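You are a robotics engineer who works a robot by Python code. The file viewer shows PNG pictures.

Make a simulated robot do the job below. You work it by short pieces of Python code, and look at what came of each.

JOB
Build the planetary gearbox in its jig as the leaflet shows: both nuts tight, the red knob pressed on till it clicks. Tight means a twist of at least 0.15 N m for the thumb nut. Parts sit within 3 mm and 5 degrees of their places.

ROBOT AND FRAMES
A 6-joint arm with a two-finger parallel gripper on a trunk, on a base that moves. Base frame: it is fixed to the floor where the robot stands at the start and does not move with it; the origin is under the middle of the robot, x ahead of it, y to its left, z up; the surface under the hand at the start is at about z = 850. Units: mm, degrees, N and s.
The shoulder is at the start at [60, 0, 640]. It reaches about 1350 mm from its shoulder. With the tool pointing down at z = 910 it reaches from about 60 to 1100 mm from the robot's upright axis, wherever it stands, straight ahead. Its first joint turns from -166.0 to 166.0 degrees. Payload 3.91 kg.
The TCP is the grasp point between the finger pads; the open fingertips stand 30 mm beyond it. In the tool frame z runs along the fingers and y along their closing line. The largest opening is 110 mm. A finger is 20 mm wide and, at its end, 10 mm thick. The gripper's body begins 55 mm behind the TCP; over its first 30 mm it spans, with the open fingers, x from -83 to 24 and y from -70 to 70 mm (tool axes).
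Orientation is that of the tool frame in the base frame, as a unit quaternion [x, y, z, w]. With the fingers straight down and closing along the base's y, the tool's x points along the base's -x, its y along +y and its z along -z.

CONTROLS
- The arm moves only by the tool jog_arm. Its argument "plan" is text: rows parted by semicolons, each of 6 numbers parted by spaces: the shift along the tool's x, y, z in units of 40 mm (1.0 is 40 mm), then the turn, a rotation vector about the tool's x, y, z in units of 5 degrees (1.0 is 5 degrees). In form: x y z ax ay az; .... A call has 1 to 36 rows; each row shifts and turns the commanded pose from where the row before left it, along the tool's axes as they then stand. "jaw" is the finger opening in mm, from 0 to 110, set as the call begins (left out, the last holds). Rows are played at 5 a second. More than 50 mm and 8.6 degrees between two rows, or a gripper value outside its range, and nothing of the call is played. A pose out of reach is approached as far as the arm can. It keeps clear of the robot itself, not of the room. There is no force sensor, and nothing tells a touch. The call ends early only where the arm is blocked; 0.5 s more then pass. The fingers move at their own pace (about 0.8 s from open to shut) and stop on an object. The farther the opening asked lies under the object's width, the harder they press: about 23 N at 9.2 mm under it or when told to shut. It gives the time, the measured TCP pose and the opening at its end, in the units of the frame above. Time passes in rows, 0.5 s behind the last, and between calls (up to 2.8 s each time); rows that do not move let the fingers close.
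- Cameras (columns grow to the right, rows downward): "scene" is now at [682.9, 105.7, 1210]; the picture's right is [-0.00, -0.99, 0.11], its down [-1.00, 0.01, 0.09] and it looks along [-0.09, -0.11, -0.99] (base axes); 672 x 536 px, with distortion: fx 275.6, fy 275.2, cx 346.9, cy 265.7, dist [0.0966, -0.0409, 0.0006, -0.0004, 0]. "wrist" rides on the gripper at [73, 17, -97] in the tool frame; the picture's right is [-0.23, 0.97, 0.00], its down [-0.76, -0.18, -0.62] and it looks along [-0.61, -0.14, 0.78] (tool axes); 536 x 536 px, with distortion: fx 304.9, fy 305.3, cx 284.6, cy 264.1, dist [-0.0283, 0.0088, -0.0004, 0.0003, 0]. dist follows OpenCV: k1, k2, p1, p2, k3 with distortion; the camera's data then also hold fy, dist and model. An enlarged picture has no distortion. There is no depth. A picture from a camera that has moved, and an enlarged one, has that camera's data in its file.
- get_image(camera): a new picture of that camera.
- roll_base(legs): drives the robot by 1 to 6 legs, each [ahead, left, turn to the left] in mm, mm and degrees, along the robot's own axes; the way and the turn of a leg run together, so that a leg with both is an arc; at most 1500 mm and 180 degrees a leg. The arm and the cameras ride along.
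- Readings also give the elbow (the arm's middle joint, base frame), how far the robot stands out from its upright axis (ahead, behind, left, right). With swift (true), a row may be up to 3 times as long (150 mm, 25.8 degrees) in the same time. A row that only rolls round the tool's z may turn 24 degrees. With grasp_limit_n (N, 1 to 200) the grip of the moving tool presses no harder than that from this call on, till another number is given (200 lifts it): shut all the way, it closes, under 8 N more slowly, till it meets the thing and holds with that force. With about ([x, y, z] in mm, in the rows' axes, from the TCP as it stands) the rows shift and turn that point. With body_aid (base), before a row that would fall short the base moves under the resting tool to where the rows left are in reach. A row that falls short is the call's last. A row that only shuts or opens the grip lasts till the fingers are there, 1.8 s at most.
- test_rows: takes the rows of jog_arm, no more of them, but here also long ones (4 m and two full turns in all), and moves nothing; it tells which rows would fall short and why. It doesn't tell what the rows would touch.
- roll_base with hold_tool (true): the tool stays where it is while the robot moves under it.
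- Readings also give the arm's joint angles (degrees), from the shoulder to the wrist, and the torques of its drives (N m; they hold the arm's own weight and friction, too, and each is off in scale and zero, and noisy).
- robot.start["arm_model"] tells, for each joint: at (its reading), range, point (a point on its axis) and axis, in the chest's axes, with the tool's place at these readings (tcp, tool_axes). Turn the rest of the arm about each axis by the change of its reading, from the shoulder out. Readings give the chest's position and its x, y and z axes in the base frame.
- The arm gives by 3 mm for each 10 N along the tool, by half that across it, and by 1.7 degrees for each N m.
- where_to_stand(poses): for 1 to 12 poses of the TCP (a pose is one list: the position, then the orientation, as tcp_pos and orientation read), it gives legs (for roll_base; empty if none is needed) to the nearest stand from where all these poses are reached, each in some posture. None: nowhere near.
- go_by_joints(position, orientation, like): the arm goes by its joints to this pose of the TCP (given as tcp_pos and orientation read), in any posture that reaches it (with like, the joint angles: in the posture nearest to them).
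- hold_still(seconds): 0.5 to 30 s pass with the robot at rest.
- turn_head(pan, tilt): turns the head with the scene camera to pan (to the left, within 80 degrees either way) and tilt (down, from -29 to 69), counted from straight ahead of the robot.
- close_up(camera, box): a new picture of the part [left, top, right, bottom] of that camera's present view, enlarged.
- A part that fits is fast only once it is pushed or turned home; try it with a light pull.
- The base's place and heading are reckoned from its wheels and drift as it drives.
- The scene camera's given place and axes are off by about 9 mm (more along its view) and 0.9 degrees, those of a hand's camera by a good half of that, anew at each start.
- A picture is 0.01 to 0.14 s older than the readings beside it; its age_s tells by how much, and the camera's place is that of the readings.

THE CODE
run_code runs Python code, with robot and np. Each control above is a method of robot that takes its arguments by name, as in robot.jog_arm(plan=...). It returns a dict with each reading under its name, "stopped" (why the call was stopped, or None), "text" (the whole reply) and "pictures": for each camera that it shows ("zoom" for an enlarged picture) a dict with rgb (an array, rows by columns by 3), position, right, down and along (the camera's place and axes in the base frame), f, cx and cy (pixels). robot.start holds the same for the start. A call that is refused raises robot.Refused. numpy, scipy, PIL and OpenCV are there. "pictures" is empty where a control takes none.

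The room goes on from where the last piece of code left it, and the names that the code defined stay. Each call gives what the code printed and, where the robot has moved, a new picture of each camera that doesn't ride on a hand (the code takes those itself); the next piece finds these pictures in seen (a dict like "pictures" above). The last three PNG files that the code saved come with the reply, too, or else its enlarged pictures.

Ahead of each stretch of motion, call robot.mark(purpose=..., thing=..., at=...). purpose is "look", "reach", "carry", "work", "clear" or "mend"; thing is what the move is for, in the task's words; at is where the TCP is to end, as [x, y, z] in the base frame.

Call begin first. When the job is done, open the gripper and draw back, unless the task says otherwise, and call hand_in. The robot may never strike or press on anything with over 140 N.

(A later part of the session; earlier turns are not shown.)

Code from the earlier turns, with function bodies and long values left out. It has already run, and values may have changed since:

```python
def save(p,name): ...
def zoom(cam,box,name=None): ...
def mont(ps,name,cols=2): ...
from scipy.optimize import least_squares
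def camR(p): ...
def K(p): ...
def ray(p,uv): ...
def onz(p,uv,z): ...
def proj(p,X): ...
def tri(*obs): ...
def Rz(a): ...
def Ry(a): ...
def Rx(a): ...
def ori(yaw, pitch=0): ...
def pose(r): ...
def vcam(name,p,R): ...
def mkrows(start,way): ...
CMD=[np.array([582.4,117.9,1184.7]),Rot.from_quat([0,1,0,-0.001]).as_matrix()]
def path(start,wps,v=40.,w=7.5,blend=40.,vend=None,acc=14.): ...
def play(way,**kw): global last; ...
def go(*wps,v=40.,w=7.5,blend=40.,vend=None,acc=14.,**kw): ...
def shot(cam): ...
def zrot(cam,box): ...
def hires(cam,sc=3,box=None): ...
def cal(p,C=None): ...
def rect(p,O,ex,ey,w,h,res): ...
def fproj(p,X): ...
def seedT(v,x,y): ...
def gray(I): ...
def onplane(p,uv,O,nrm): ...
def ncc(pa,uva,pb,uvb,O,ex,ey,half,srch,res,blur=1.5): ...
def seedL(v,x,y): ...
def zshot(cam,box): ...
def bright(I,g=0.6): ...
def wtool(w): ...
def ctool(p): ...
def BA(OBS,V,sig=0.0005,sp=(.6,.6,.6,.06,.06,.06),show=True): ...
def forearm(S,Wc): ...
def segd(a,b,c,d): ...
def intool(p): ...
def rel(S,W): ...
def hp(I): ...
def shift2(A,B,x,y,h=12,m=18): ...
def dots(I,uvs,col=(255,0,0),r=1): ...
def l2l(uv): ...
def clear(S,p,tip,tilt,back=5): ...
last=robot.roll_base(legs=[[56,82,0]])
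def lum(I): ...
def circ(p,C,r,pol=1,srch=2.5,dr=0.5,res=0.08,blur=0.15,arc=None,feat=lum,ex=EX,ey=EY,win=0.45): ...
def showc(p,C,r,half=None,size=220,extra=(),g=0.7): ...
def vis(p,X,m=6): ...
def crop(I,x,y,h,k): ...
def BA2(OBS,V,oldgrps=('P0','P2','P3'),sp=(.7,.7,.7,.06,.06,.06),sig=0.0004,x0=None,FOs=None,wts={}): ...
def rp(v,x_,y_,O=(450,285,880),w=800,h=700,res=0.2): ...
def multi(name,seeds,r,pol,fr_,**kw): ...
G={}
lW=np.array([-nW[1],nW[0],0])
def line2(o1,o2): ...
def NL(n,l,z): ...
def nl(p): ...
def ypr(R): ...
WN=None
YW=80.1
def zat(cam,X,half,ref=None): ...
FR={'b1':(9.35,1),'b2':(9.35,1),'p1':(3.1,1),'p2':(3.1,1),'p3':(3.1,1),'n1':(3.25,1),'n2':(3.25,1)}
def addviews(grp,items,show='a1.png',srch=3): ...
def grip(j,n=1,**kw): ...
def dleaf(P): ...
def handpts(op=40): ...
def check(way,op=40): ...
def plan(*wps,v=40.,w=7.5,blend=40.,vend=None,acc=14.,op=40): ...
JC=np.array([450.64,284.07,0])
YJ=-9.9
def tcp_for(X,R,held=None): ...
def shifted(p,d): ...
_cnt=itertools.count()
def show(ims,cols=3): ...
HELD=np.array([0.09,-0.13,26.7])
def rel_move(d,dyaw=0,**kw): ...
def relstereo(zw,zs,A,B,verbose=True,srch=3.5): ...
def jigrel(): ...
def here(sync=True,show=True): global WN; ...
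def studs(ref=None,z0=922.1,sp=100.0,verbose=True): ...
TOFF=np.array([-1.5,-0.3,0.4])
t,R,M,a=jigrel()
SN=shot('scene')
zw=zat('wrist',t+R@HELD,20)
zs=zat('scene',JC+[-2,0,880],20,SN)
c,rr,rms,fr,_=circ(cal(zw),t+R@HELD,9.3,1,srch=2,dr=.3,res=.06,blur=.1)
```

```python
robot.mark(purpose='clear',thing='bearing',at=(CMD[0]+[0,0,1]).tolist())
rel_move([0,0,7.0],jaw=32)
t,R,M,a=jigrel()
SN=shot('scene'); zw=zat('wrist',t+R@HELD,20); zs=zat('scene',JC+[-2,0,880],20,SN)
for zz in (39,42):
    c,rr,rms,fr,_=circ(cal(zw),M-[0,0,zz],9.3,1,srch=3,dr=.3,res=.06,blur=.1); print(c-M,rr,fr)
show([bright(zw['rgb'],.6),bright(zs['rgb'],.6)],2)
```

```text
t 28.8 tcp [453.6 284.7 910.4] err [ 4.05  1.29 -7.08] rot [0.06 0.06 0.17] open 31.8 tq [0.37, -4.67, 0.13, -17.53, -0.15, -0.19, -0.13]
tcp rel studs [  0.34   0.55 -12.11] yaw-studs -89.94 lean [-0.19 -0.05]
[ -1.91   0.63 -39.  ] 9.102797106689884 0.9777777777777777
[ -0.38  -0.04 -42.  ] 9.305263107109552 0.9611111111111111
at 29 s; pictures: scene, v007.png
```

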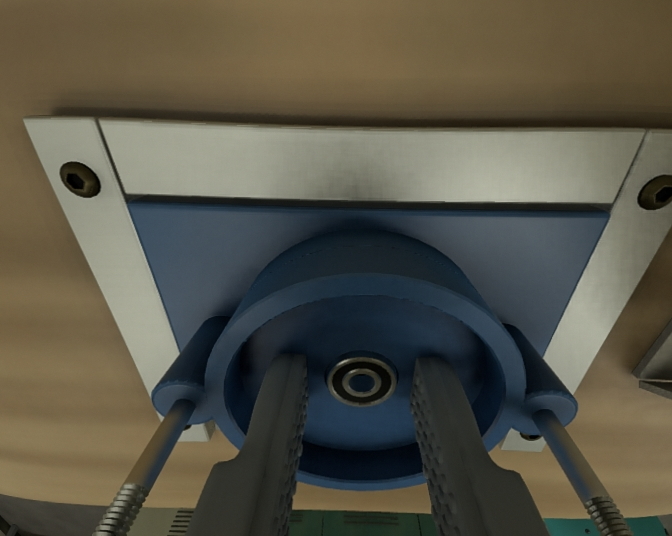

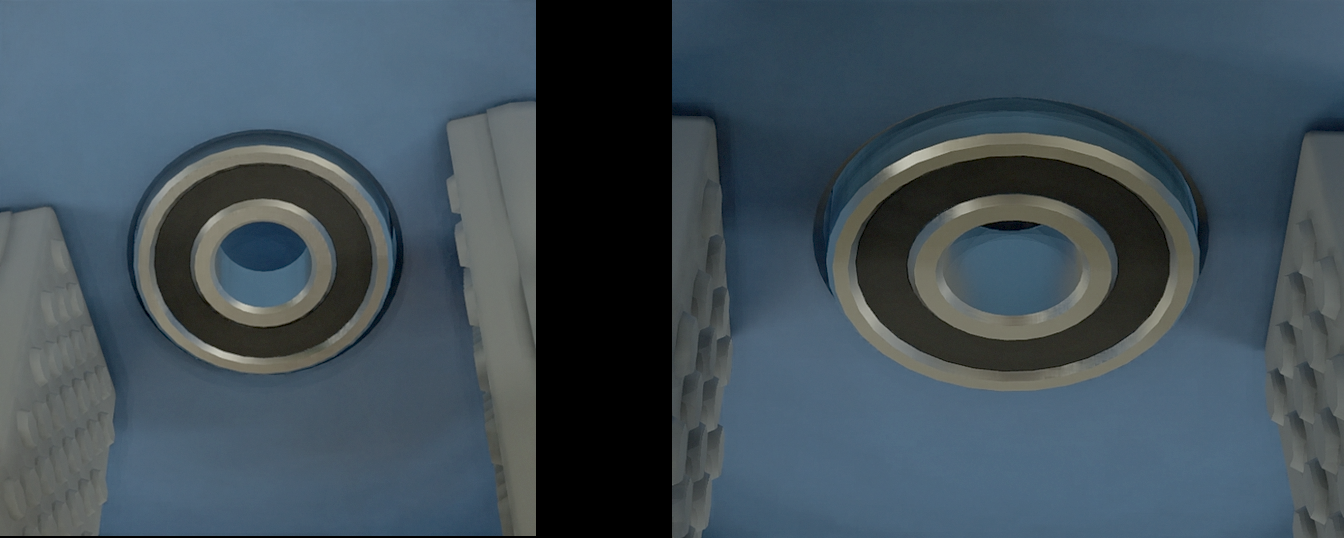

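```python
TIP=32.25
def sync():
    """best guess of the present pose: mean of the reading and the wrist picture's place"""
    t,R=here(show=False); return t,R
pm=(G['pin1']+G['pin3'])/2; print(nl(pm))
hov=np.r_[pm[:2],940]
way=plan((np.r_[CMD[0][:2],985],ori(YJ)),(NL(590,365,1000),ori(15)),(NL(735,260,995),ori(70)),(np.r_[pm[:2],985],ori(YW)),(hov,ori(YW)),blend=[40,70,40,35],vend=7,op=54)
robot.mark(purpose='reach',thing='carrier',at=[*pm[:2].round(1),919])
play(way,jaw=55); t,R=here()
SN=shot('scene'); save(WN,'w1.png')
zw=zat('wrist',G['car']+[0,0,7],36); zs=zat('scene',G['car']+[0,0,7],36,SN); show([bright(zw['rgb'],.6),bright(zs['rgb'],.6)],2)
```

```text
[793.15 207.32 898.19]
21 rows {'leaf': (37.7, (9, 'wcam')), 'wall': (18.9, (20, 'body')), 'forearm': (43.2, 20), 'upperarm': (28.2, 20)}
t 33.5 tcp [816.6  66.2 939.8] err [-0.38 -1.67 -0.2 ] rot [ 0.15 -0.18 -0.08] open 54.8 tq [-0.68, -37.65, 0.53, -16.77, 0.22, -0.03, -0.07]
wrist-derived [814.57  64.61 941.01] yaw/lean [79.85  0.06  0.04] | vs cmd [-2.41 -3.26  1.01]
at 34 s; pictures: scene, w1.png, v008.png
```

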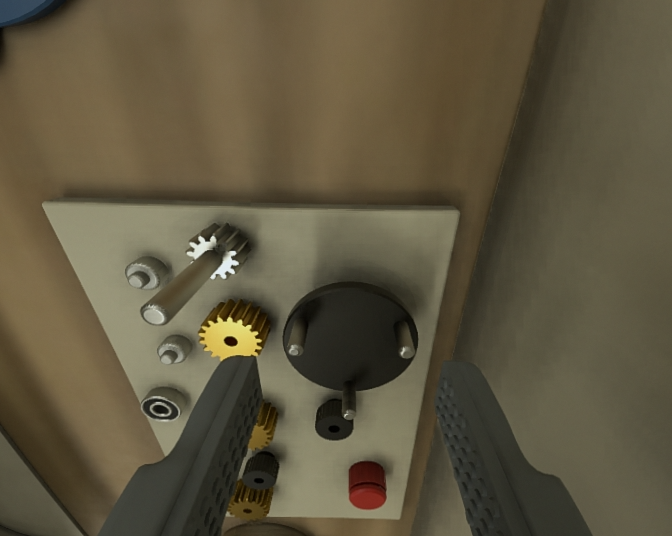

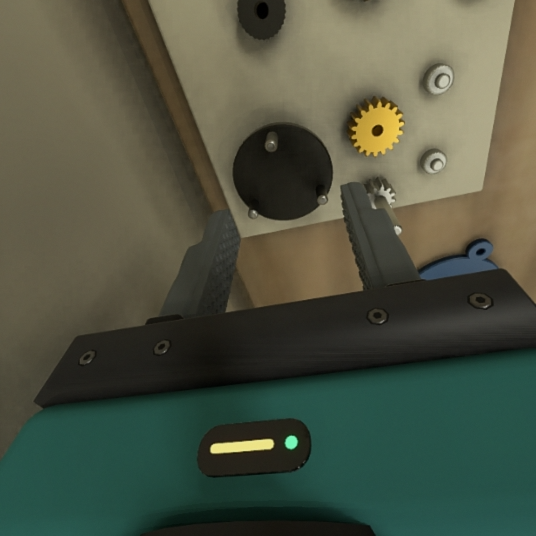

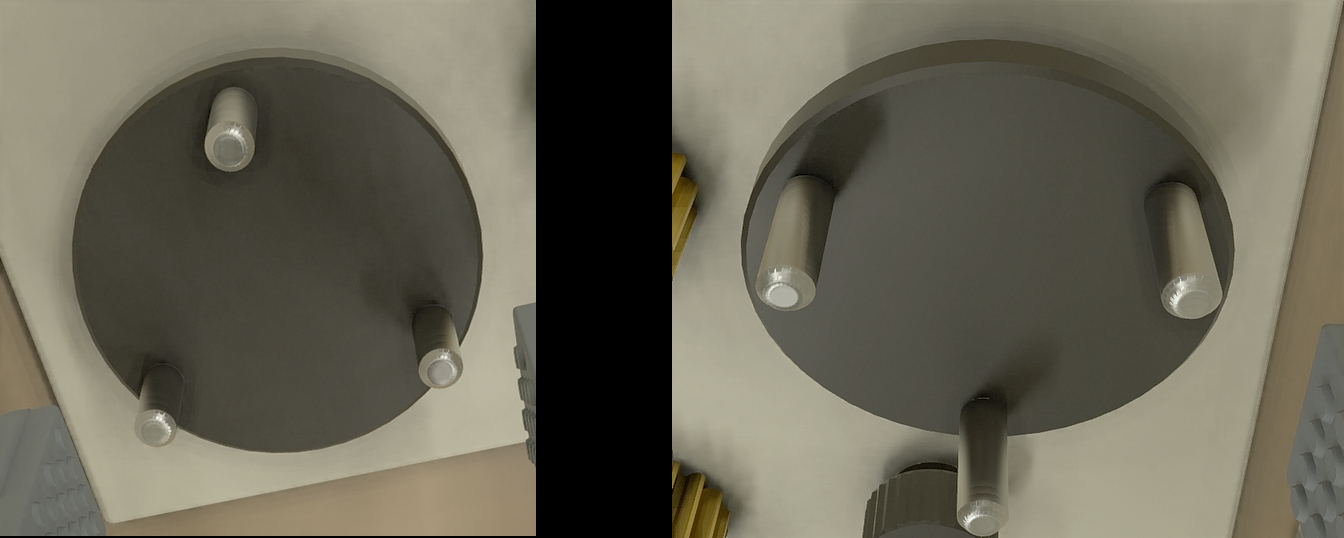

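```python
FR.update(pin1=(1.75,0),pin2=(1.75,0),pin3=(1.75,0))
def see(n,cam='wrist',ref=None,X=None,r=None,pol=None,srch=4,half=None,z=None,d=0,**kw):
    X=np.array(G[n] if X is None else X,float); r=r or FR[n][0]; pol=FR[n][1] if pol is None else pol
    z=z or zat(cam,X,half or r+7,ref); p=shifted(z,d)
    kw.setdefault('dr',0.3); kw.setdefault('res',0.05 if r<15 else 0.1); kw.setdefault('blur',0.08 if r<15 else .15)
    c,rr,rms,fr,_=circ(p,X,r,pol,srch=srch,**kw)
    return dict(n=n,X=X,c=c,r=rr,fr=fr,p=p,im=showc(p,c,rr,half=r+3.5,size=260,g=.6),z=z)
def anchor(obs,prior=(4,4,1.5)):
    """camera shift d so that the seen centres fall on their known places"""
    ob=[o for o in obs if o['fr']>0.55]
    def res(d):
        out=[]
        for o in ob:
            O=o['p']['position']; k=(o['X'][2]-O[2]-d[2])/(o['c'][2]-O[2]); out+=list((O+d+(o['c']-O)*k-o['X'])[:2]/0.12)
        return np.r_[out,d/prior]
    s=least_squares(res,np.zeros(3),loss='soft_l1'); print('anchor',s.x,'res',(s.fun[:-3]*0.12).round(2),[(o['n'],round(o['r'],2),round(o['fr'],2)) for o in obs]); return s.x
ob=[see(n) for n in ('p1','n1','pin1','pin2','pin3')]; d=anchor(ob)
obs_=[see(n,'scene',SN,srch=5) for n in ('p1','b1','n1','pin1','pin2','pin3')]; ds=anchor(obs_)
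show([o['im'] for o in ob+obs_],6)
print('true tcp',t+d)
```

```text
anchor [ 1.36  0.86 -0.79] res [ 0.19 -0.2  -0.25 -0.01  0.01  0.55] [('p1', np.float64(3.13), 1.0), ('n1', np.float64(2.81), 0.76), ('pin1', np.float64(1.45), 0.39), ('pin2', np.float64(2.13), 0.54), ('pin3', np.float64(1.95), 0.67)]
anchor [ 1.72  0.73 -0.13] res [ 0.33  0.3  -0.06 -0.13  0.07  0.16 -0.75 -0.65] [('p1', np.float64(3.1), 1.0), ('b1', np.float64(9.65), 0.87), ('n1', np.float64(3.26), 1.0), ('pin1', np.float64(1.81), 0.5), ('pin2', np.float64(1.73), 0.51), ('pin3', np.float64(1.5), 1.0)]
true tcp [815.93  65.46 940.22]
at 34 s; pictures: v009.png
```

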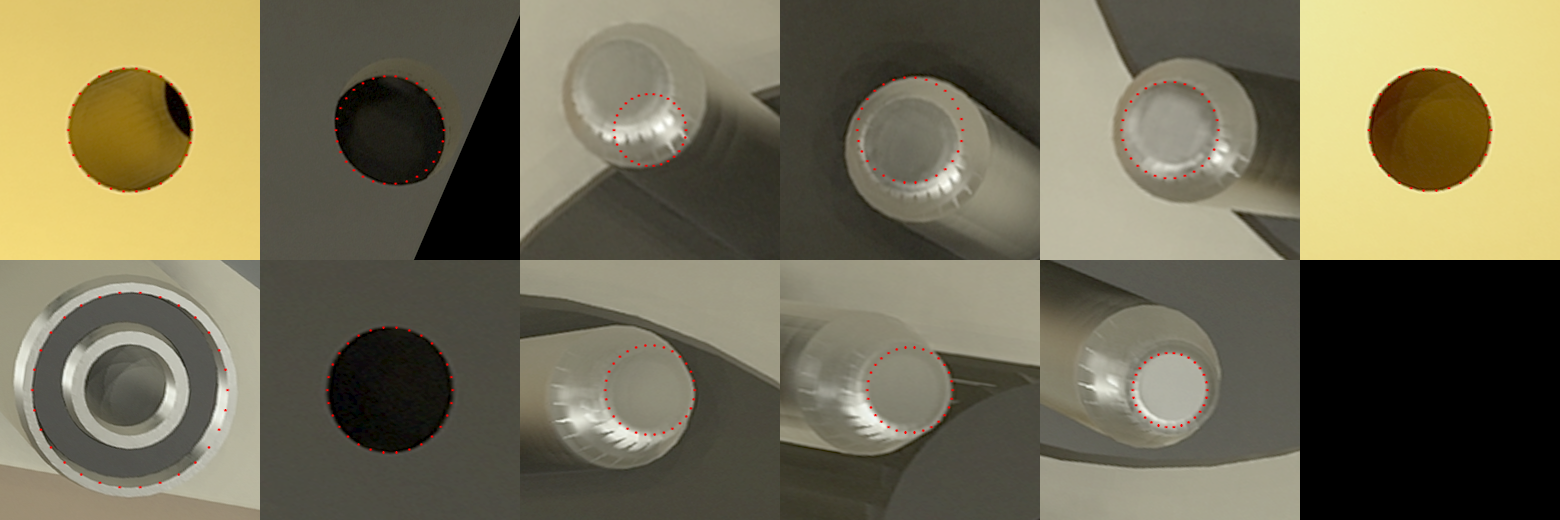

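```python
for k in ('pin1','pin2','pin3'): FR[k]=(2.88,0)
ob2=[see(o['n'],X=o['X']-[0,0,0.9],z=o['z'],d=d,srch=1.5,dr=0.1) for o in ob[2:]]
for o in ob2: print(o['n'],o['c'],o['c']-o['X'],o['r'],o['fr'])
dz=see('car',r=27.9,pol=1,X=G['car']-[0,0,.4],z=zw,d=d,srch=1.5,arc=[(10,200)]); print(dz['c'],dz['r'],dz['fr'])
mid=(ob2[0]['c']+ob2[2]['c'])/2; dd=ob2[0]['c']-ob2[2]['c']; yaw=np.degrees(np.arctan2(dd[1],dd[0]))+90; print(mid,yaw,np.linalg.norm(dd))
show([o['im'] for o in ob2+[dz]],4)
```

```text
pin1 [836.62  64.79 897.31] [0.53 0.22 0.  ] 2.9200207129126112 0.9333333333333333
pin2 [811.43  34.7  897.21] [-0.01 -0.11  0.  ] 2.9467386673499814 0.7555555555555555
pin3 [797.94  71.58 897.26] [0.06 0.41 0.  ] 2.9117930998444717 0.9777777777777777
[815.26  56.86 882.65] 28.125053551700645 0.84375
[817.28  68.19 897.29] 80.03868090364028 39.272392910741374
at 34 s; pictures: v010.png
```

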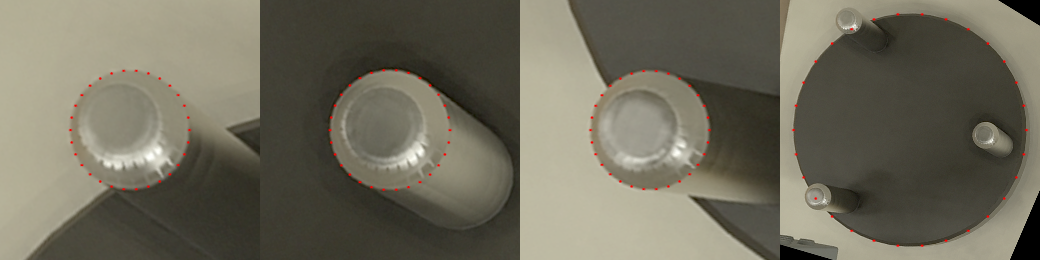

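```python
p_=CMD[0].copy(); dl=np.array([1.1,2.5,0]); Rg=Rz(0.15)@CMD[1]
go((p_+dl+[0,0,-8],Rg),(p_+dl+[0,0,-20.6],Rg),v=12,vend=4,acc=7,blend=5)
grip(0)
t,R=here()
SN=shot('scene')
def carrier_in_hand(guess,showit=True):
    """pins' tops in the tool frame, depth from their spacing"""
    t,R=wtool(WN); z=zat('wrist',t+R@guess.mean(0),30); o=[see('pin%d'%(i+1),X=t+R@g,z=z,srch=2.5,dr=0.1) for i,g in enumerate(guess)]
    P=np.array([a['c'] for a in o]); O=o[0]['p']['position']; L=[np.linalg.norm(P[i]-P[(i+1)%3]) for i in range(3)]
    k=38.97/np.mean(L); P=O+(P-O)*k; print('sides',np.array(L),'fr',[round(a['fr'],2) for a in o]); return (P-t)@R,[a['im'] for a in o]+[bright(z['rgb'],.6)]
gp=np.array([[0,-19.5,21.3],[33.75,0,21.3],[0,19.5,21.3]])
CP,ims=carrier_in_hand(gp); print(CP,CP.mean(0))
show([ims[3],bright(zat('scene',t+R@CP.mean(0),34,SN)['rgb'],.6)],2); show(ims[:3])
```

```text
t 34.7 tcp [818.4  70.6 920.3] err [ 2.73  3.49 -0.11] rot [ 0.1  -0.11 -0.07] open 54.8 tq [0.05, -37.34, 0.24, -16.99, 0.32, 0.03, -0.05]
t 35.6 tcp [818.4  70.8 920.4] err [ 2.73  3.69 -0.01] rot [-0.06 -0.1  -0.07] open 43.6 tq [-0.36, -37.01, 0.33, -16.92, 0.23, 0.15, -0.06]
wrist-derived [817.19  70.29 921.82] yaw/lean [79.78  0.14 -0.06] | vs cmd [1.52 3.18 1.41]
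sides [39.67 39.85 38.91] fr [0.47, 0.77, 0.3]
[[  3.44 -19.2   19.65]
 [ 37.21   0.63  19.65]
 [  2.53  19.2   19.65]] [14.39  0.21 19.65]
at 36 s; pictures: scene, v011.png, v012.png
```

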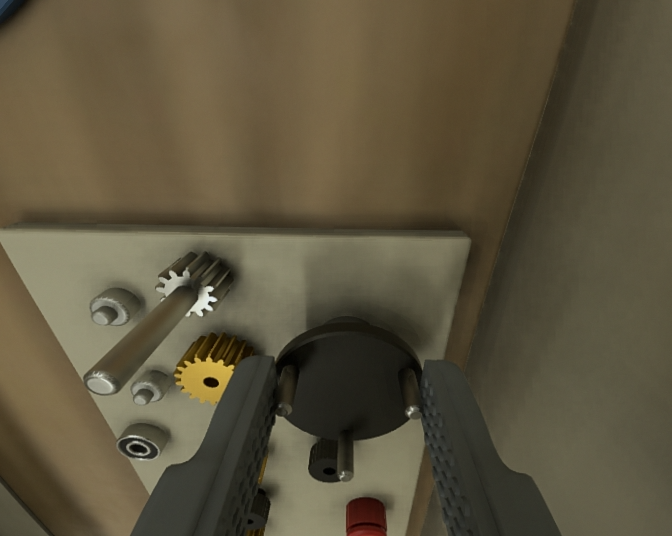

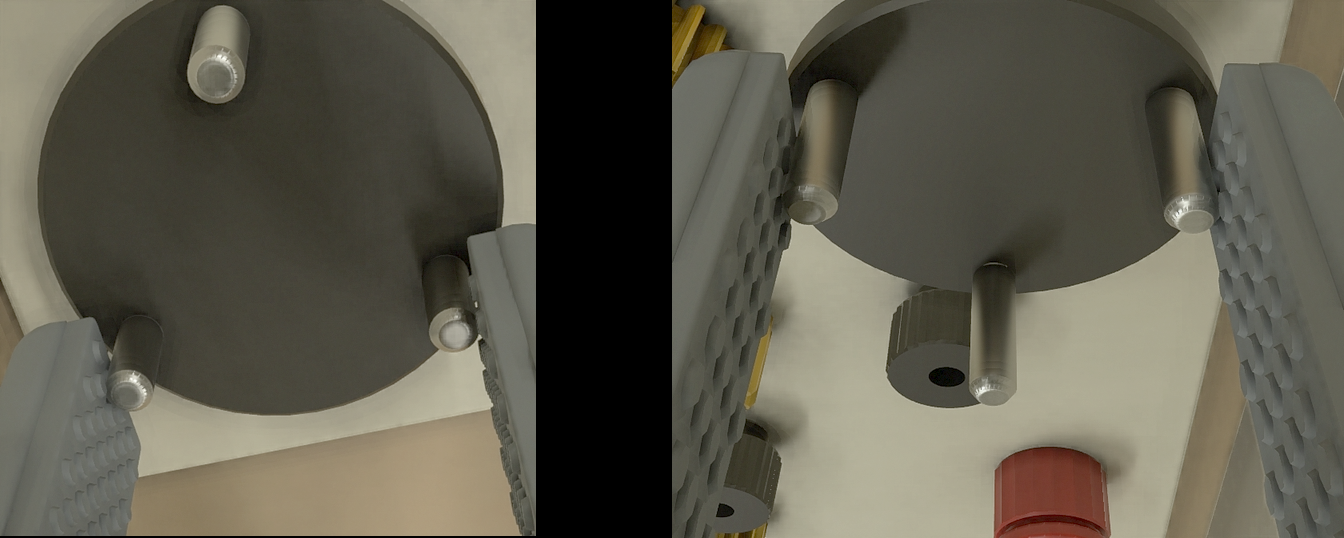

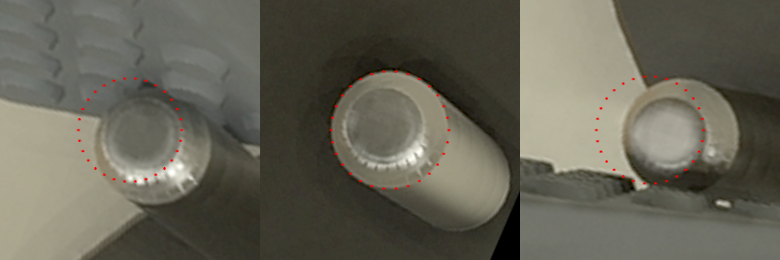

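```python
def circ_tool(z,C,r,pol=0,d=0,**kw):
    """fit in the tool frame: plane normal to the tool's z; arcs are in a frame that equals the base frame at yaw 0"""
    p=intool(z); F=np.diag([-1.,1,-1]); p.update(position=F@(p['position']+d),right=F@p['right'],down=F@p['down'],along=F@p['along'])
    c,rr,rms,fr,pts=circ(p,F@np.array(C,float),r,pol,**kw)
    return F@c,rr,fr,showc(p,c,rr,half=r+3.5,size=300,g=.6),pts@F
WPOS=intool(WN)['position']
def carrier_in_hand(cg):
    t,R=wtool(WN); z=zat('wrist',t+R@(cg+[0,0,-5]),36); ims=[]
    c,rr,fr,im,pts=circ_tool(z,cg,28,0,srch=2.5,dr=.4,res=.1,blur=.12); ims.append(im); print('disc',c,rr,fr)
    P=[]
    for g,arc in (((-11.25,-19.49,-14.3),[(20,200)]),((22.5,0,-14.3),None),((-11.25,19.49,-14.3),[(200,60)])):
        zz=zat('wrist',t+R@(c+g),8); c2,r2,fr2,im,_=circ_tool(zz,c+g,2.9,0,srch=1.2,dr=0,res=.05,blur=.08,arc=arc); ims.append(im); P.append(c2); print('pin',c2,fr2)
    P=np.array(P); L=np.array([np.linalg.norm(P[i]-P[(i+1)%3]) for i in range(3)]); print('sides',L,'centroid',P.mean(0))
    return c,rr,P,ims
c,rr,CP,ims=carrier_in_hand(np.array([14.2,0,35.8])); show(ims,4)
```

```text
disc [14.63  0.37 35.8 ] 27.51342951019255 0.8444444444444444
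pin [  3.6  -19.21  21.5 ] 0.8461538461538461
pin [36.65  0.42 21.5 ] 0.7166666666666667
pin [ 3.03 19.35 21.5 ] 0.954954954954955
sides [38.43 38.58 38.56] centroid [14.43  0.19 21.5 ]
at 36 s; pictures: v013.png
```

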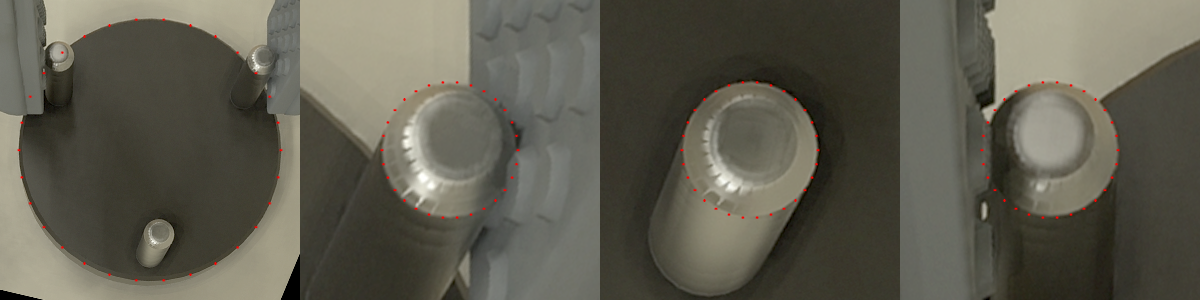

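```python
HELD=np.array([13.7,0.05,37.3])
Rc=ori(YW+0.3)
hov=tcp_for(JC+[0,0,921],Rc)
p_=CMD[0].copy()
way=plan((p_+[0,0,85],CMD[1]),(NL(700,370,1012),Rc),(NL(560,405,1012),Rc),(np.r_[hov[:2],1008],Rc),(hov,Rc),blend=[45,80,60,35],vend=7,acc=9,op=44)
robot.mark(purpose='carry',thing='carrier',at=(hov-[0,0,35]).round(1).tolist())
play(way); t,R,M,a=jigrel(); SN=shot('scene'); save(WN,'w2.png')
c,rr,CP,ims=carrier_in_hand(np.array([14.6,0.3,35.8])); show(ims,4)
```

```text
20 rows {'leaf': (47.9, (12, 'wcam')), 'wall': (19.1, (1, 'body')), 'forearm': (37.1, 0), 'upperarm': (27.7, 0)}
t 40.0 tcp [453.  295.6 955.5] err [ 0.03 -1.97 -2.8 ] rot [-0.09 -0.07  0.52] open 43.6 tq [0.31, -6.29, 0.27, -17.41, 0.2, -0.04, -0.13]
tcp rel studs [ 0.53 10.91 34.76] yaw-studs 0.74 lean [ 0.29 -0.04]
disc [14.64  0.37 35.8 ] 27.513513181750337 0.6222222222222222
pin [  3.58 -19.22  21.5 ] 0.8791208791208791
pin [36.61  0.42 21.5 ] 0.9666666666666667
pin [ 2.98 19.36 21.5 ] 0.8828828828828829
sides [38.43 38.59 38.58] centroid [14.39  0.19 21.5 ]
at 40 s; pictures: scene, w2.png, v014.png
```

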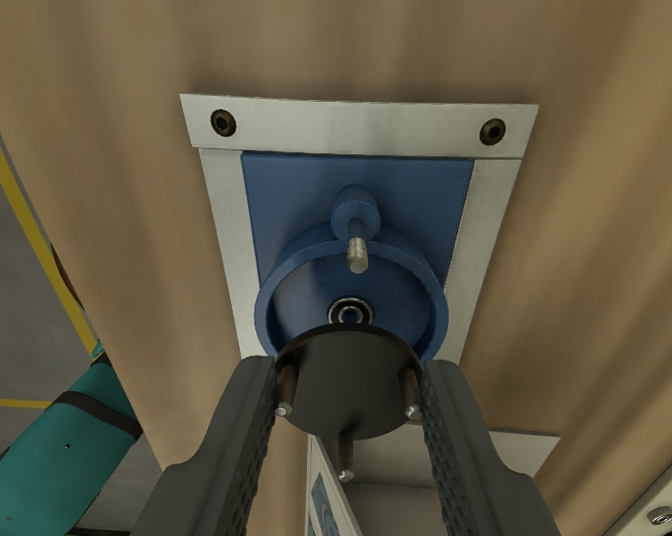

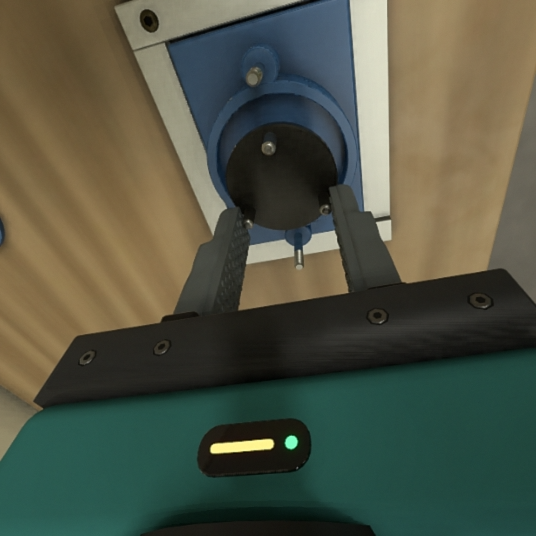

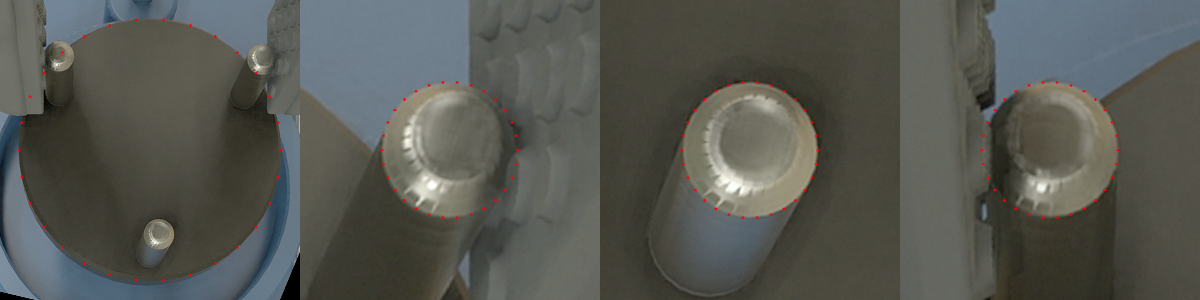

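```python
print('by studs',M-(t+R@HELD))
zr_=zat('wrist',M-[0,0,34.4],50)
o1=see('rim',X=M-[0,0,34.4],r=38.2,pol=1,z=zr_,srch=2,dr=.6); o2=see('rimo',X=M-[0,0,34.4],r=43.2,pol=0,z=zr_,srch=2,dr=.6)
for o in (o1,o2): print(o['n'],o['c']-o['X'],o['r'],o['fr'])
# scene camera: anchor on the held carrier, then see the bearing and the left stud
Pw=t+(WPOS+(CP-WPOS)*1.0117)@R.T
os_=[see('pin%d'%(i+1),'scene',SN,X=Pw[i],srch=4,dr=.1) for i in range(3)]
od=see('disc','scene',SN,X=t+R@(HELD+[0,0,.5]),r=27.9,pol=1,srch=4,dr=.6,arc=[(200,330)],half=32)
print([(o['c']-o['X'],round(o['r'],2),round(o['fr'],2)) for o in os_+[od]])
ob_=see('b1','scene',SN,X=M-[0,0,42.4],srch=4,arc=[(0,160)]); ost=see('stud','scene',SN,X=M+50*lW,r=2.0,pol=0,srch=4,dr=.2)
print([(o['c']-o['X'],round(o['r'],2),round(o['fr'],2)) for o in (ob_,ost)])
show([o['im'] for o in [o1,o2]+os_+[od,ob_,ost]],4)
```

```text
by studs [1.53 2.63 2.55]
rim [0.22 0.23 0.  ] 38.93110012981643 0.6555555555555556
rimo [0.39 0.35 0.  ] 43.74622516462297 0.4777777777777778
[(array([-1.94,  0.06,  0.  ]), np.float64(2.88), 0.56), (array([-1.96, -1.16,  0.  ]), np.float64(2.82), 0.39), (array([-1.76, -0.78,  0.  ]), np.float64(2.9), 0.63), (array([-2.27, -1.59,  0.  ]), np.float64(27.28), 0.74)]
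[(array([-2.22, -1.05,  0.  ]), np.float64(9.44), 1.0), (array([-1.85, -0.65,  0.  ]), np.float64(1.96), 0.7)]
at 40 s; pictures: v015.png
```

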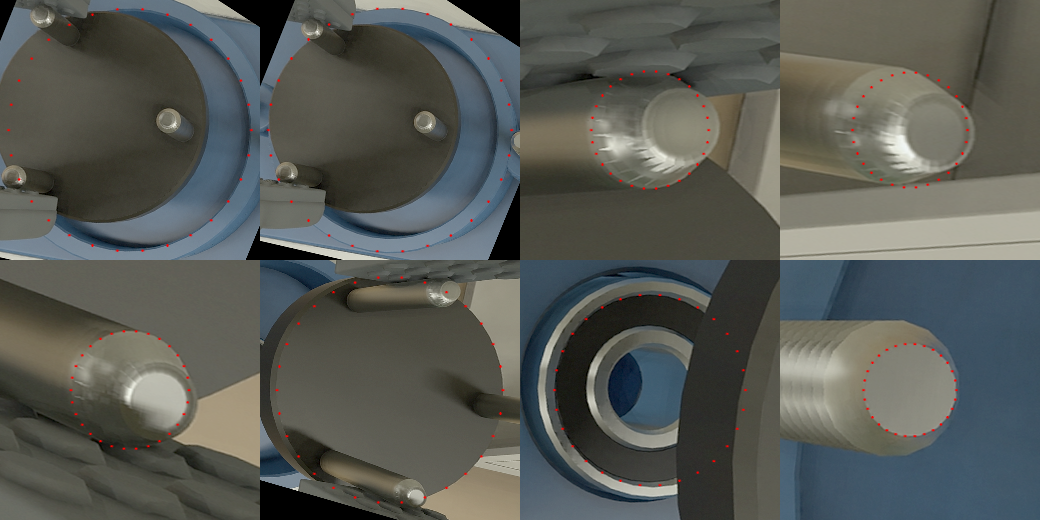

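```python
MV=[]
def step(d,M0=None,dyaw=0,lat_first=0.6,**kw):
    """relative move: sideways part done in the first part of the way"""
    p_=CMD[0].copy(); d=np.array(d,float); R=Rz(dyaw)@CMD[1]
    kw.setdefault('v',8);kw.setdefault('vend',3);kw.setdefault('acc',6);kw.setdefault('blend',2)
    return go((p_+[d[0],d[1],d[2]*lat_first],R),(p_+d,R),**kw)
r0=t-M
step([1.5,2.55,-12],dyaw=-0.0)
t,R,M,a=jigrel(); print('moved',t-M-r0,'offset',M-(t+R@HELD))
zr_=zat('wrist',M-[0,0,34.4],50)
o1=see('rim',X=M-[0,0,34.4],r=38.9,pol=1,z=zr_,srch=2,dr=.3); print(o1['c']-o1['X'],o1['r'],o1['fr']); show([bright(zr_['rgb'])])
```

```text
t 41.1 tcp [454.  299.8 945.2] err [1.2  1.51 0.79] rot [-0.04  0.21  0.11] open 43.6 tq [-0.19, -7.35, 0.3, -17.52, 0.2, 0.01, -0.18]
tcp rel studs [ 2.92 14.12 23.38] yaw-studs 0.74 lean [ 0.31 -0.04]
moved [  2.39   3.21 -11.38] offset [-0.9  -0.57 13.92]
[0.25 0.23 0.  ] 38.92967959526949 0.7
at 41 s; pictures: scene, v016.png
```

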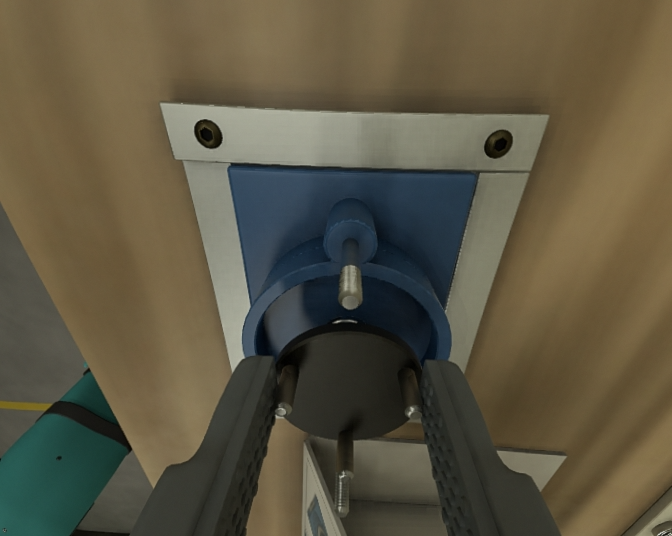

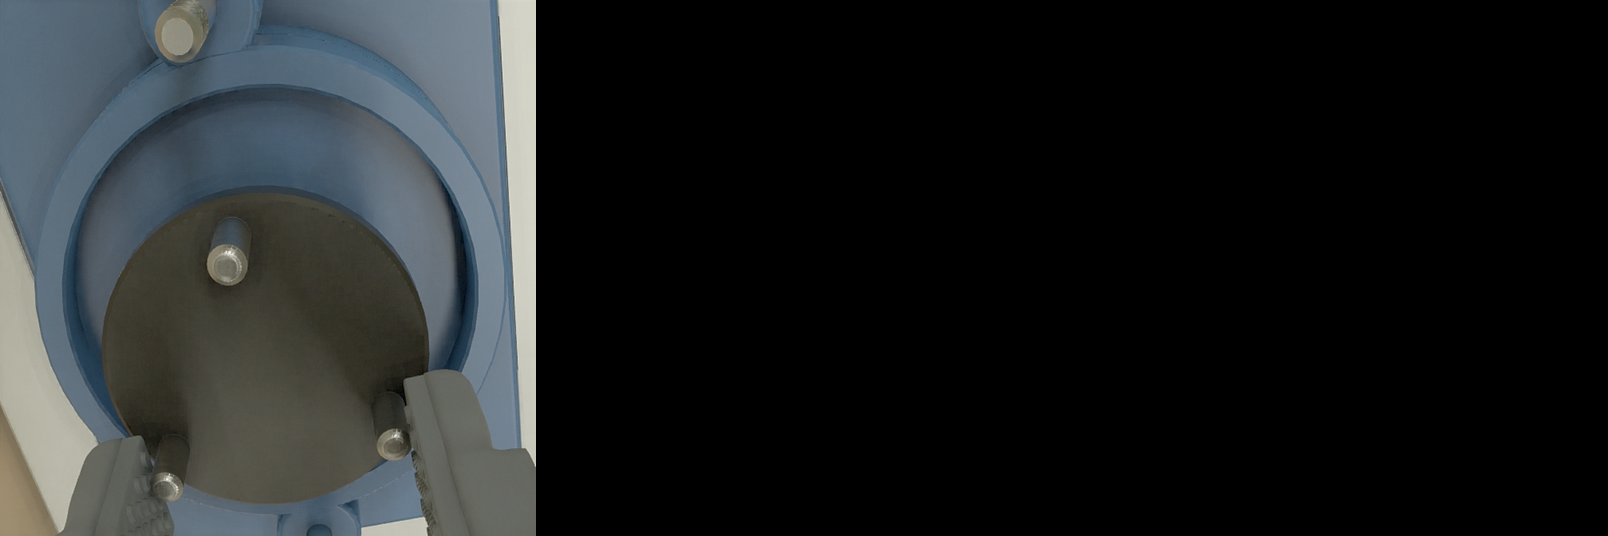

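```python
r0=t-M
step([-0.8,-0.5,-11],lat_first=0.25,v=5)
t,R,M,a=jigrel(); print('moved',t-M-r0,'offset',M-(t+R@HELD))
zr_=zat('wrist',M-[0,0,34.4],50)
o1=see('rim',X=M-[0,0,34.4],r=38.9,pol=1,z=zr_,srch=2,dr=.3); print(o1['c']-o1['X'],o1['r'],o1['fr']); show([bright(zr_['rgb'])],1)
c,rr,fr,im,pts=circ_tool(zr_,[14.6,.3,35.8],27.5,0,srch=2.5,dr=.4,res=.1,blur=.12); print(c,rr,fr)
```

```text
t 42.1 tcp [454.3 299.4 934.3] err [ 1.45  0.72 -0.43] rot [-0.05  0.23  0.12] open 43.6 tq [0.13, -5.84, 0.43, -17.7, -0.21, -0.64, -0.16]
poor stud fit 50 0.46111111111111114
tcp rel studs [ 1.85 13.2  20.16] yaw-studs 0.72 lean [-0.   -0.12]
moved [-1.07 -0.92 -3.22] offset [ 0.4   0.39 17.12]
[-0.71  0.85  0.  ] 38.8901314135065 0.28888888888888886
[14.55  0.39 35.8 ] 27.561666050843435 0.6777777777777778
at 42 s; pictures: scene, v017.png
```

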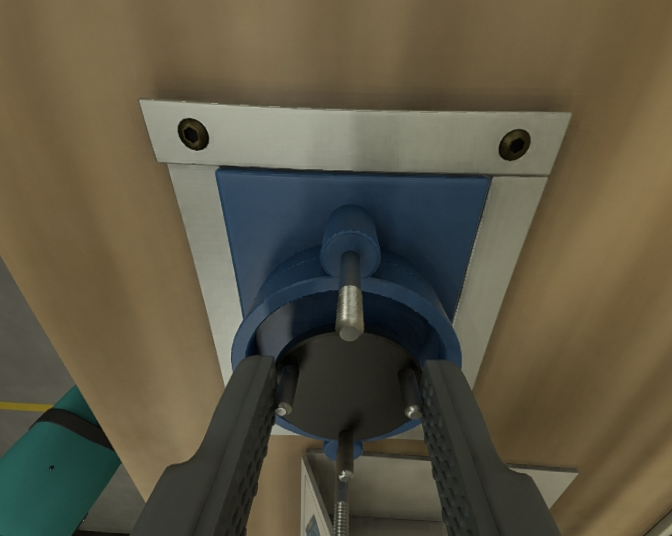

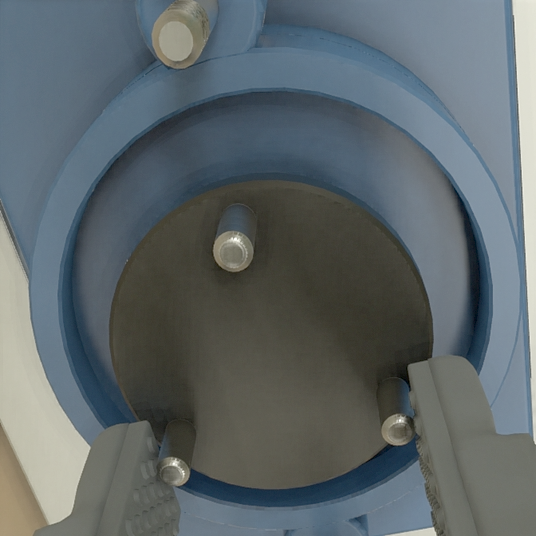

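```python
def rimpose(Mg,r=38.93,dz=34.4,pol=1,arc=None,z=None,srch=2.5,dr=.8):
    z=z or zat('wrist',Mg-[0,0,dz],50); o=see('rim',X=Mg-[0,0,dz],r=r,pol=pol,z=z,srch=srch,dr=dr,arc=arc); O=o['p']['position']
    print('rim r',round(o['r'],2),'fr',round(o['fr'],2)); return O+(o['c']-O)*r/o['r']+[0,0,dz],o['im']
def guessM(): return JC+[0,0,922.1]+wtool(WN)[0]-(np.array(last['tcp_pos'])+TOFF)
M,im=rimpose(guessM(),z=zr_); M-=[.23,.23,0]; print('tcp rel',t-M,'offset',M-(t+R@HELD))
o=see('stud',X=M-50*lW,r=2.0,pol=0,srch=2,dr=.1); print(o['c']-o['X'],o['fr']); show([im,o['im']],2)
```

```text
rim r 39.04 fr 0.81
tcp rel [ 3.14 13.74 12.18] offset [-0.89 -0.14 25.09]
[0.06 0.02 0.  ] 1.0
at 42 s; pictures: v018.png
```

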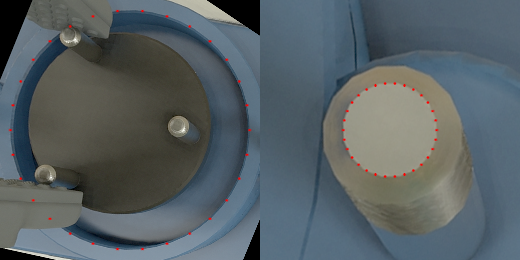

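```python
r0=t-M
step([-0.8,-0.1,-11],lat_first=0.25,v=5)
t,R=here(show=False); zr_=zat('wrist',guessM()-[0,0,34.4],50)
M,im=rimpose(guessM(),z=zr_); M-=[.23,.23,0]; print('moved',t-M-r0,'offset',M-(t+R@HELD),ypr(R))
c,rr,fr,im,pts=circ_tool(zr_,[14.6,.3,35.8],27.5,0,srch=2.5,dr=.4,res=.1,blur=.12); print(c,rr,fr); show([bright(zr_['rgb'])],1)
```

```text
t 43.0 tcp [452.8 299.8 924.3] err [0.13 1.22 1.73] rot [ 0.16 -0.57  0.23] open 43.6 tq [-0.21, -6.1, 0.15, -16.4, 0.57, 0.74, 0.0]
rim r 38.31 fr 0.76
moved [-2.12 -1.1  -7.24] offset [ 0.9   0.93 32.36] [80.93  0.45 -0.06]
[14.78  0.33 35.8 ] 27.429075357296338 0.7
at 43 s; pictures: scene, v019.png
```

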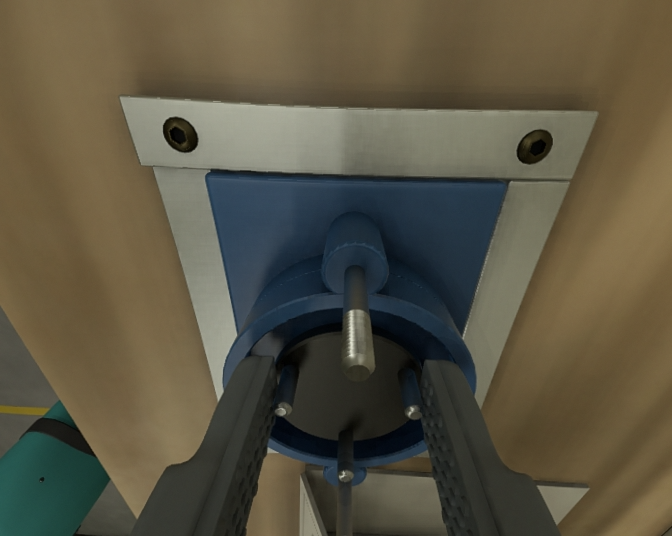

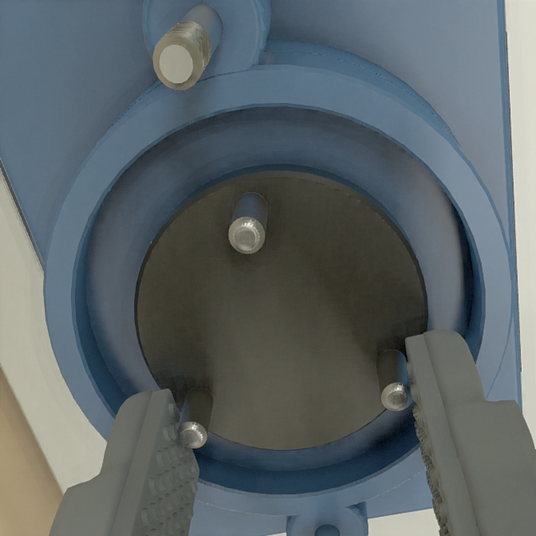

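```python
robot.mark(purpose='clear',thing='carrier',at=(CMD[0]+[0,0,36]).round(1).tolist())
p_=CMD[0].copy()
way=[(p_,CMD[1])]*2+path(tuple(CMD),[(p_+[0,0,36],CMD[1])],v=25,acc=10,vend=10)
play(way,jaw=54); t,R,M,a=jigrel(); SN=shot('scene')
def pins_at_jig(M,ang=-99.9,dz=21.0,scene=True):
    o=[];ims=[]
    for k in range(3):
        X=M+22.5*np.array([np.cos(np.radians(ang+120*k)),np.sin(np.radians(ang+120*k)),0])-[0,0,dz]
        s_=see('pin1',X=X,srch=3,dr=0.1); o.append(s_); ims.append(s_['im'])
    P=np.array([s_['c'] for s_ in o]); O=o[0]['p']['position']; L=np.array([np.linalg.norm(P[i]-P[(i+1)%3]) for i in range(3)]); P=O+(P-O)*38.97/L.mean()
    c=P.mean(0); an=np.degrees(np.arctan2(P[:,1]-c[1],P[:,0]-c[0])); print('sides',L,'fr',[round(s_['fr'],2) for s_ in o],'centroid-M',c-M,'angles',an)
    return P,ims
P,ims=pins_at_jig(M); show(ims+[bright(zat('wrist',M-[0,0,30],55)['rgb'])],4)
```

```text
t 44.9 tcp [451.7 297.2 958.3] err [-0.32 -1.18 -2.78] rot [ 0.29  0.35 -0.02] open 54.2 tq [0.16, -5.89, 0.08, -17.13, 0.18, 0.17, -0.11]
tcp rel studs [ 0.69 12.58 36.66] yaw-studs 0.8 lean [-0.13  0.12]
sides [38.83 38.88 38.91] fr [1.0, 1.0, 0.92] centroid-M [ -0.63  -0.06 -21.41] angles [-99.59  20.3  140.32]
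at 45 s; pictures: scene
```

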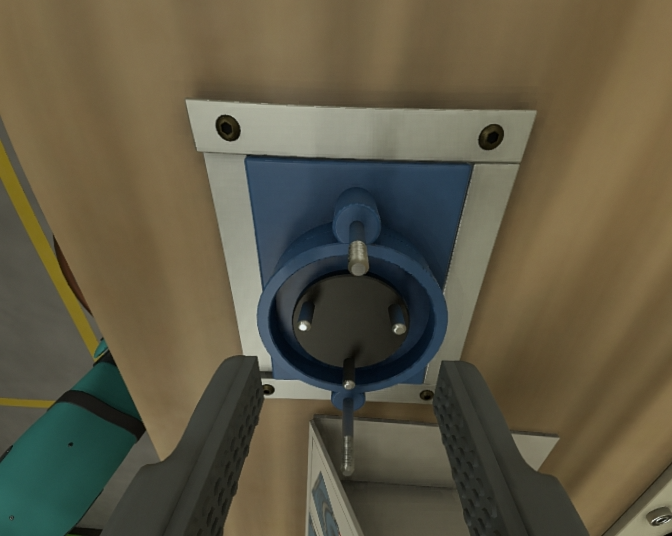

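```python
def show(ims,cols=3):
    ims=[np.asarray(p['rgb']) if isinstance(p,dict) else p for p in ims]
    w=max(i.shape[1] for i in ims); mont(ims,'v%03d.png'%next(_cnt),max(1,min(cols,1990//w,len(ims))))
RC=(G['ringF']+G['ringN'])/2; RC[:2]=(RC[:2]+G['ring'][:2])/2
Rr_=ori(-7.9,-10)
gr=tcp_for([RC[0],RC[1],852.3],Rr_,np.array([0,0,TIP])); print(gr)
print(check([(gr-Rr_[:,2]*-2.25,Rr_)],100),check([(tcp_for([RC[0],RC[1],852.3],ori(-7.9),np.array([0,0,30.])),ori(-7.9))],100))
hov=gr+[0,0,28]
way=plan((np.r_[CMD[0][:2],1000],CMD[1]),(NL(560,410,1010),ori(70)),(NL(715,330,1010),ori(40,-4)),(NL(722,50,990),ori(0,-10)),(np.r_[hov[:2],975],Rr_),(hov,Rr_),blend=[30,70,90,60,40],vend=7,op=102)
```

```text
[ 696.79 -214.7   884.06]
{'leaf': (151.2, (0, 'wcam')), 'wall': (12.7, (0, 'head')), 'forearm': (9.0, 0), 'upperarm': (31.3, 0)} {'leaf': (134.3, (0, 'wcam')), 'wall': (38.8, (0, 'head')), 'forearm': (1.2, 0), 'upperarm': (45.7, 0)}
25 rows {'leaf': (54.9, (5, 'wcam')), 'wall': (12.3, (24, 'head')), 'forearm': (24.4, 24), 'upperarm': (33.6, 24)}
at 45 s; pictures: none, as the robot has not moved
```

```python
robot.mark(purpose='reach',thing='ring gear',at=gr.round(1).tolist())
play(way,jaw=102); t,R=here(); SN=shot('scene'); save(WN,'w3.png'); print(last['elbow'],last['stands out'])
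FR.update(ringF=(3.95,0),ringN=(3.95,0))
zr_=zat('wrist',G['ring'],62)
ob=[see('ringF',dr=.4),see('ringN',dr=.4),see('ring',r=44,pol=0,z=zr_,dr=.5)]
for o in ob: print(o['n'],o['c']-o['X'],o['r'],o['fr'])
show([o['im'] for o in ob]+[bright(zr_['rgb'])],4)
```

```text
t 51.1 tcp [ 699.6 -216.1  914.2] err [ 2.81 -1.4   2.14] rot [-0.26 -0.32 -0.02] open 101.8 tq [-0.44, -36.73, 0.28, -17.06, 0.0, 0.33, -0.02]
wrist-derived [ 697.13 -216.35  914.11] yaw/lean [-7.9  -9.67  1.21] | vs cmd [ 0.34 -1.65  2.05]
[244.0, 17.6, 1215.3] [771.0, 305.0, 305.0, 367.0]
ringF [-0.99 -1.15  0.  ] 3.8771148263376563 0.8888888888888888
ringN [-0.65 -1.15  0.  ] 3.547086275017015 0.6777777777777778
ring [-0.96 -0.92  0.  ] 44.065882677838175 0.85
at 51 s; pictures: scene, w3.png, v021.png
```

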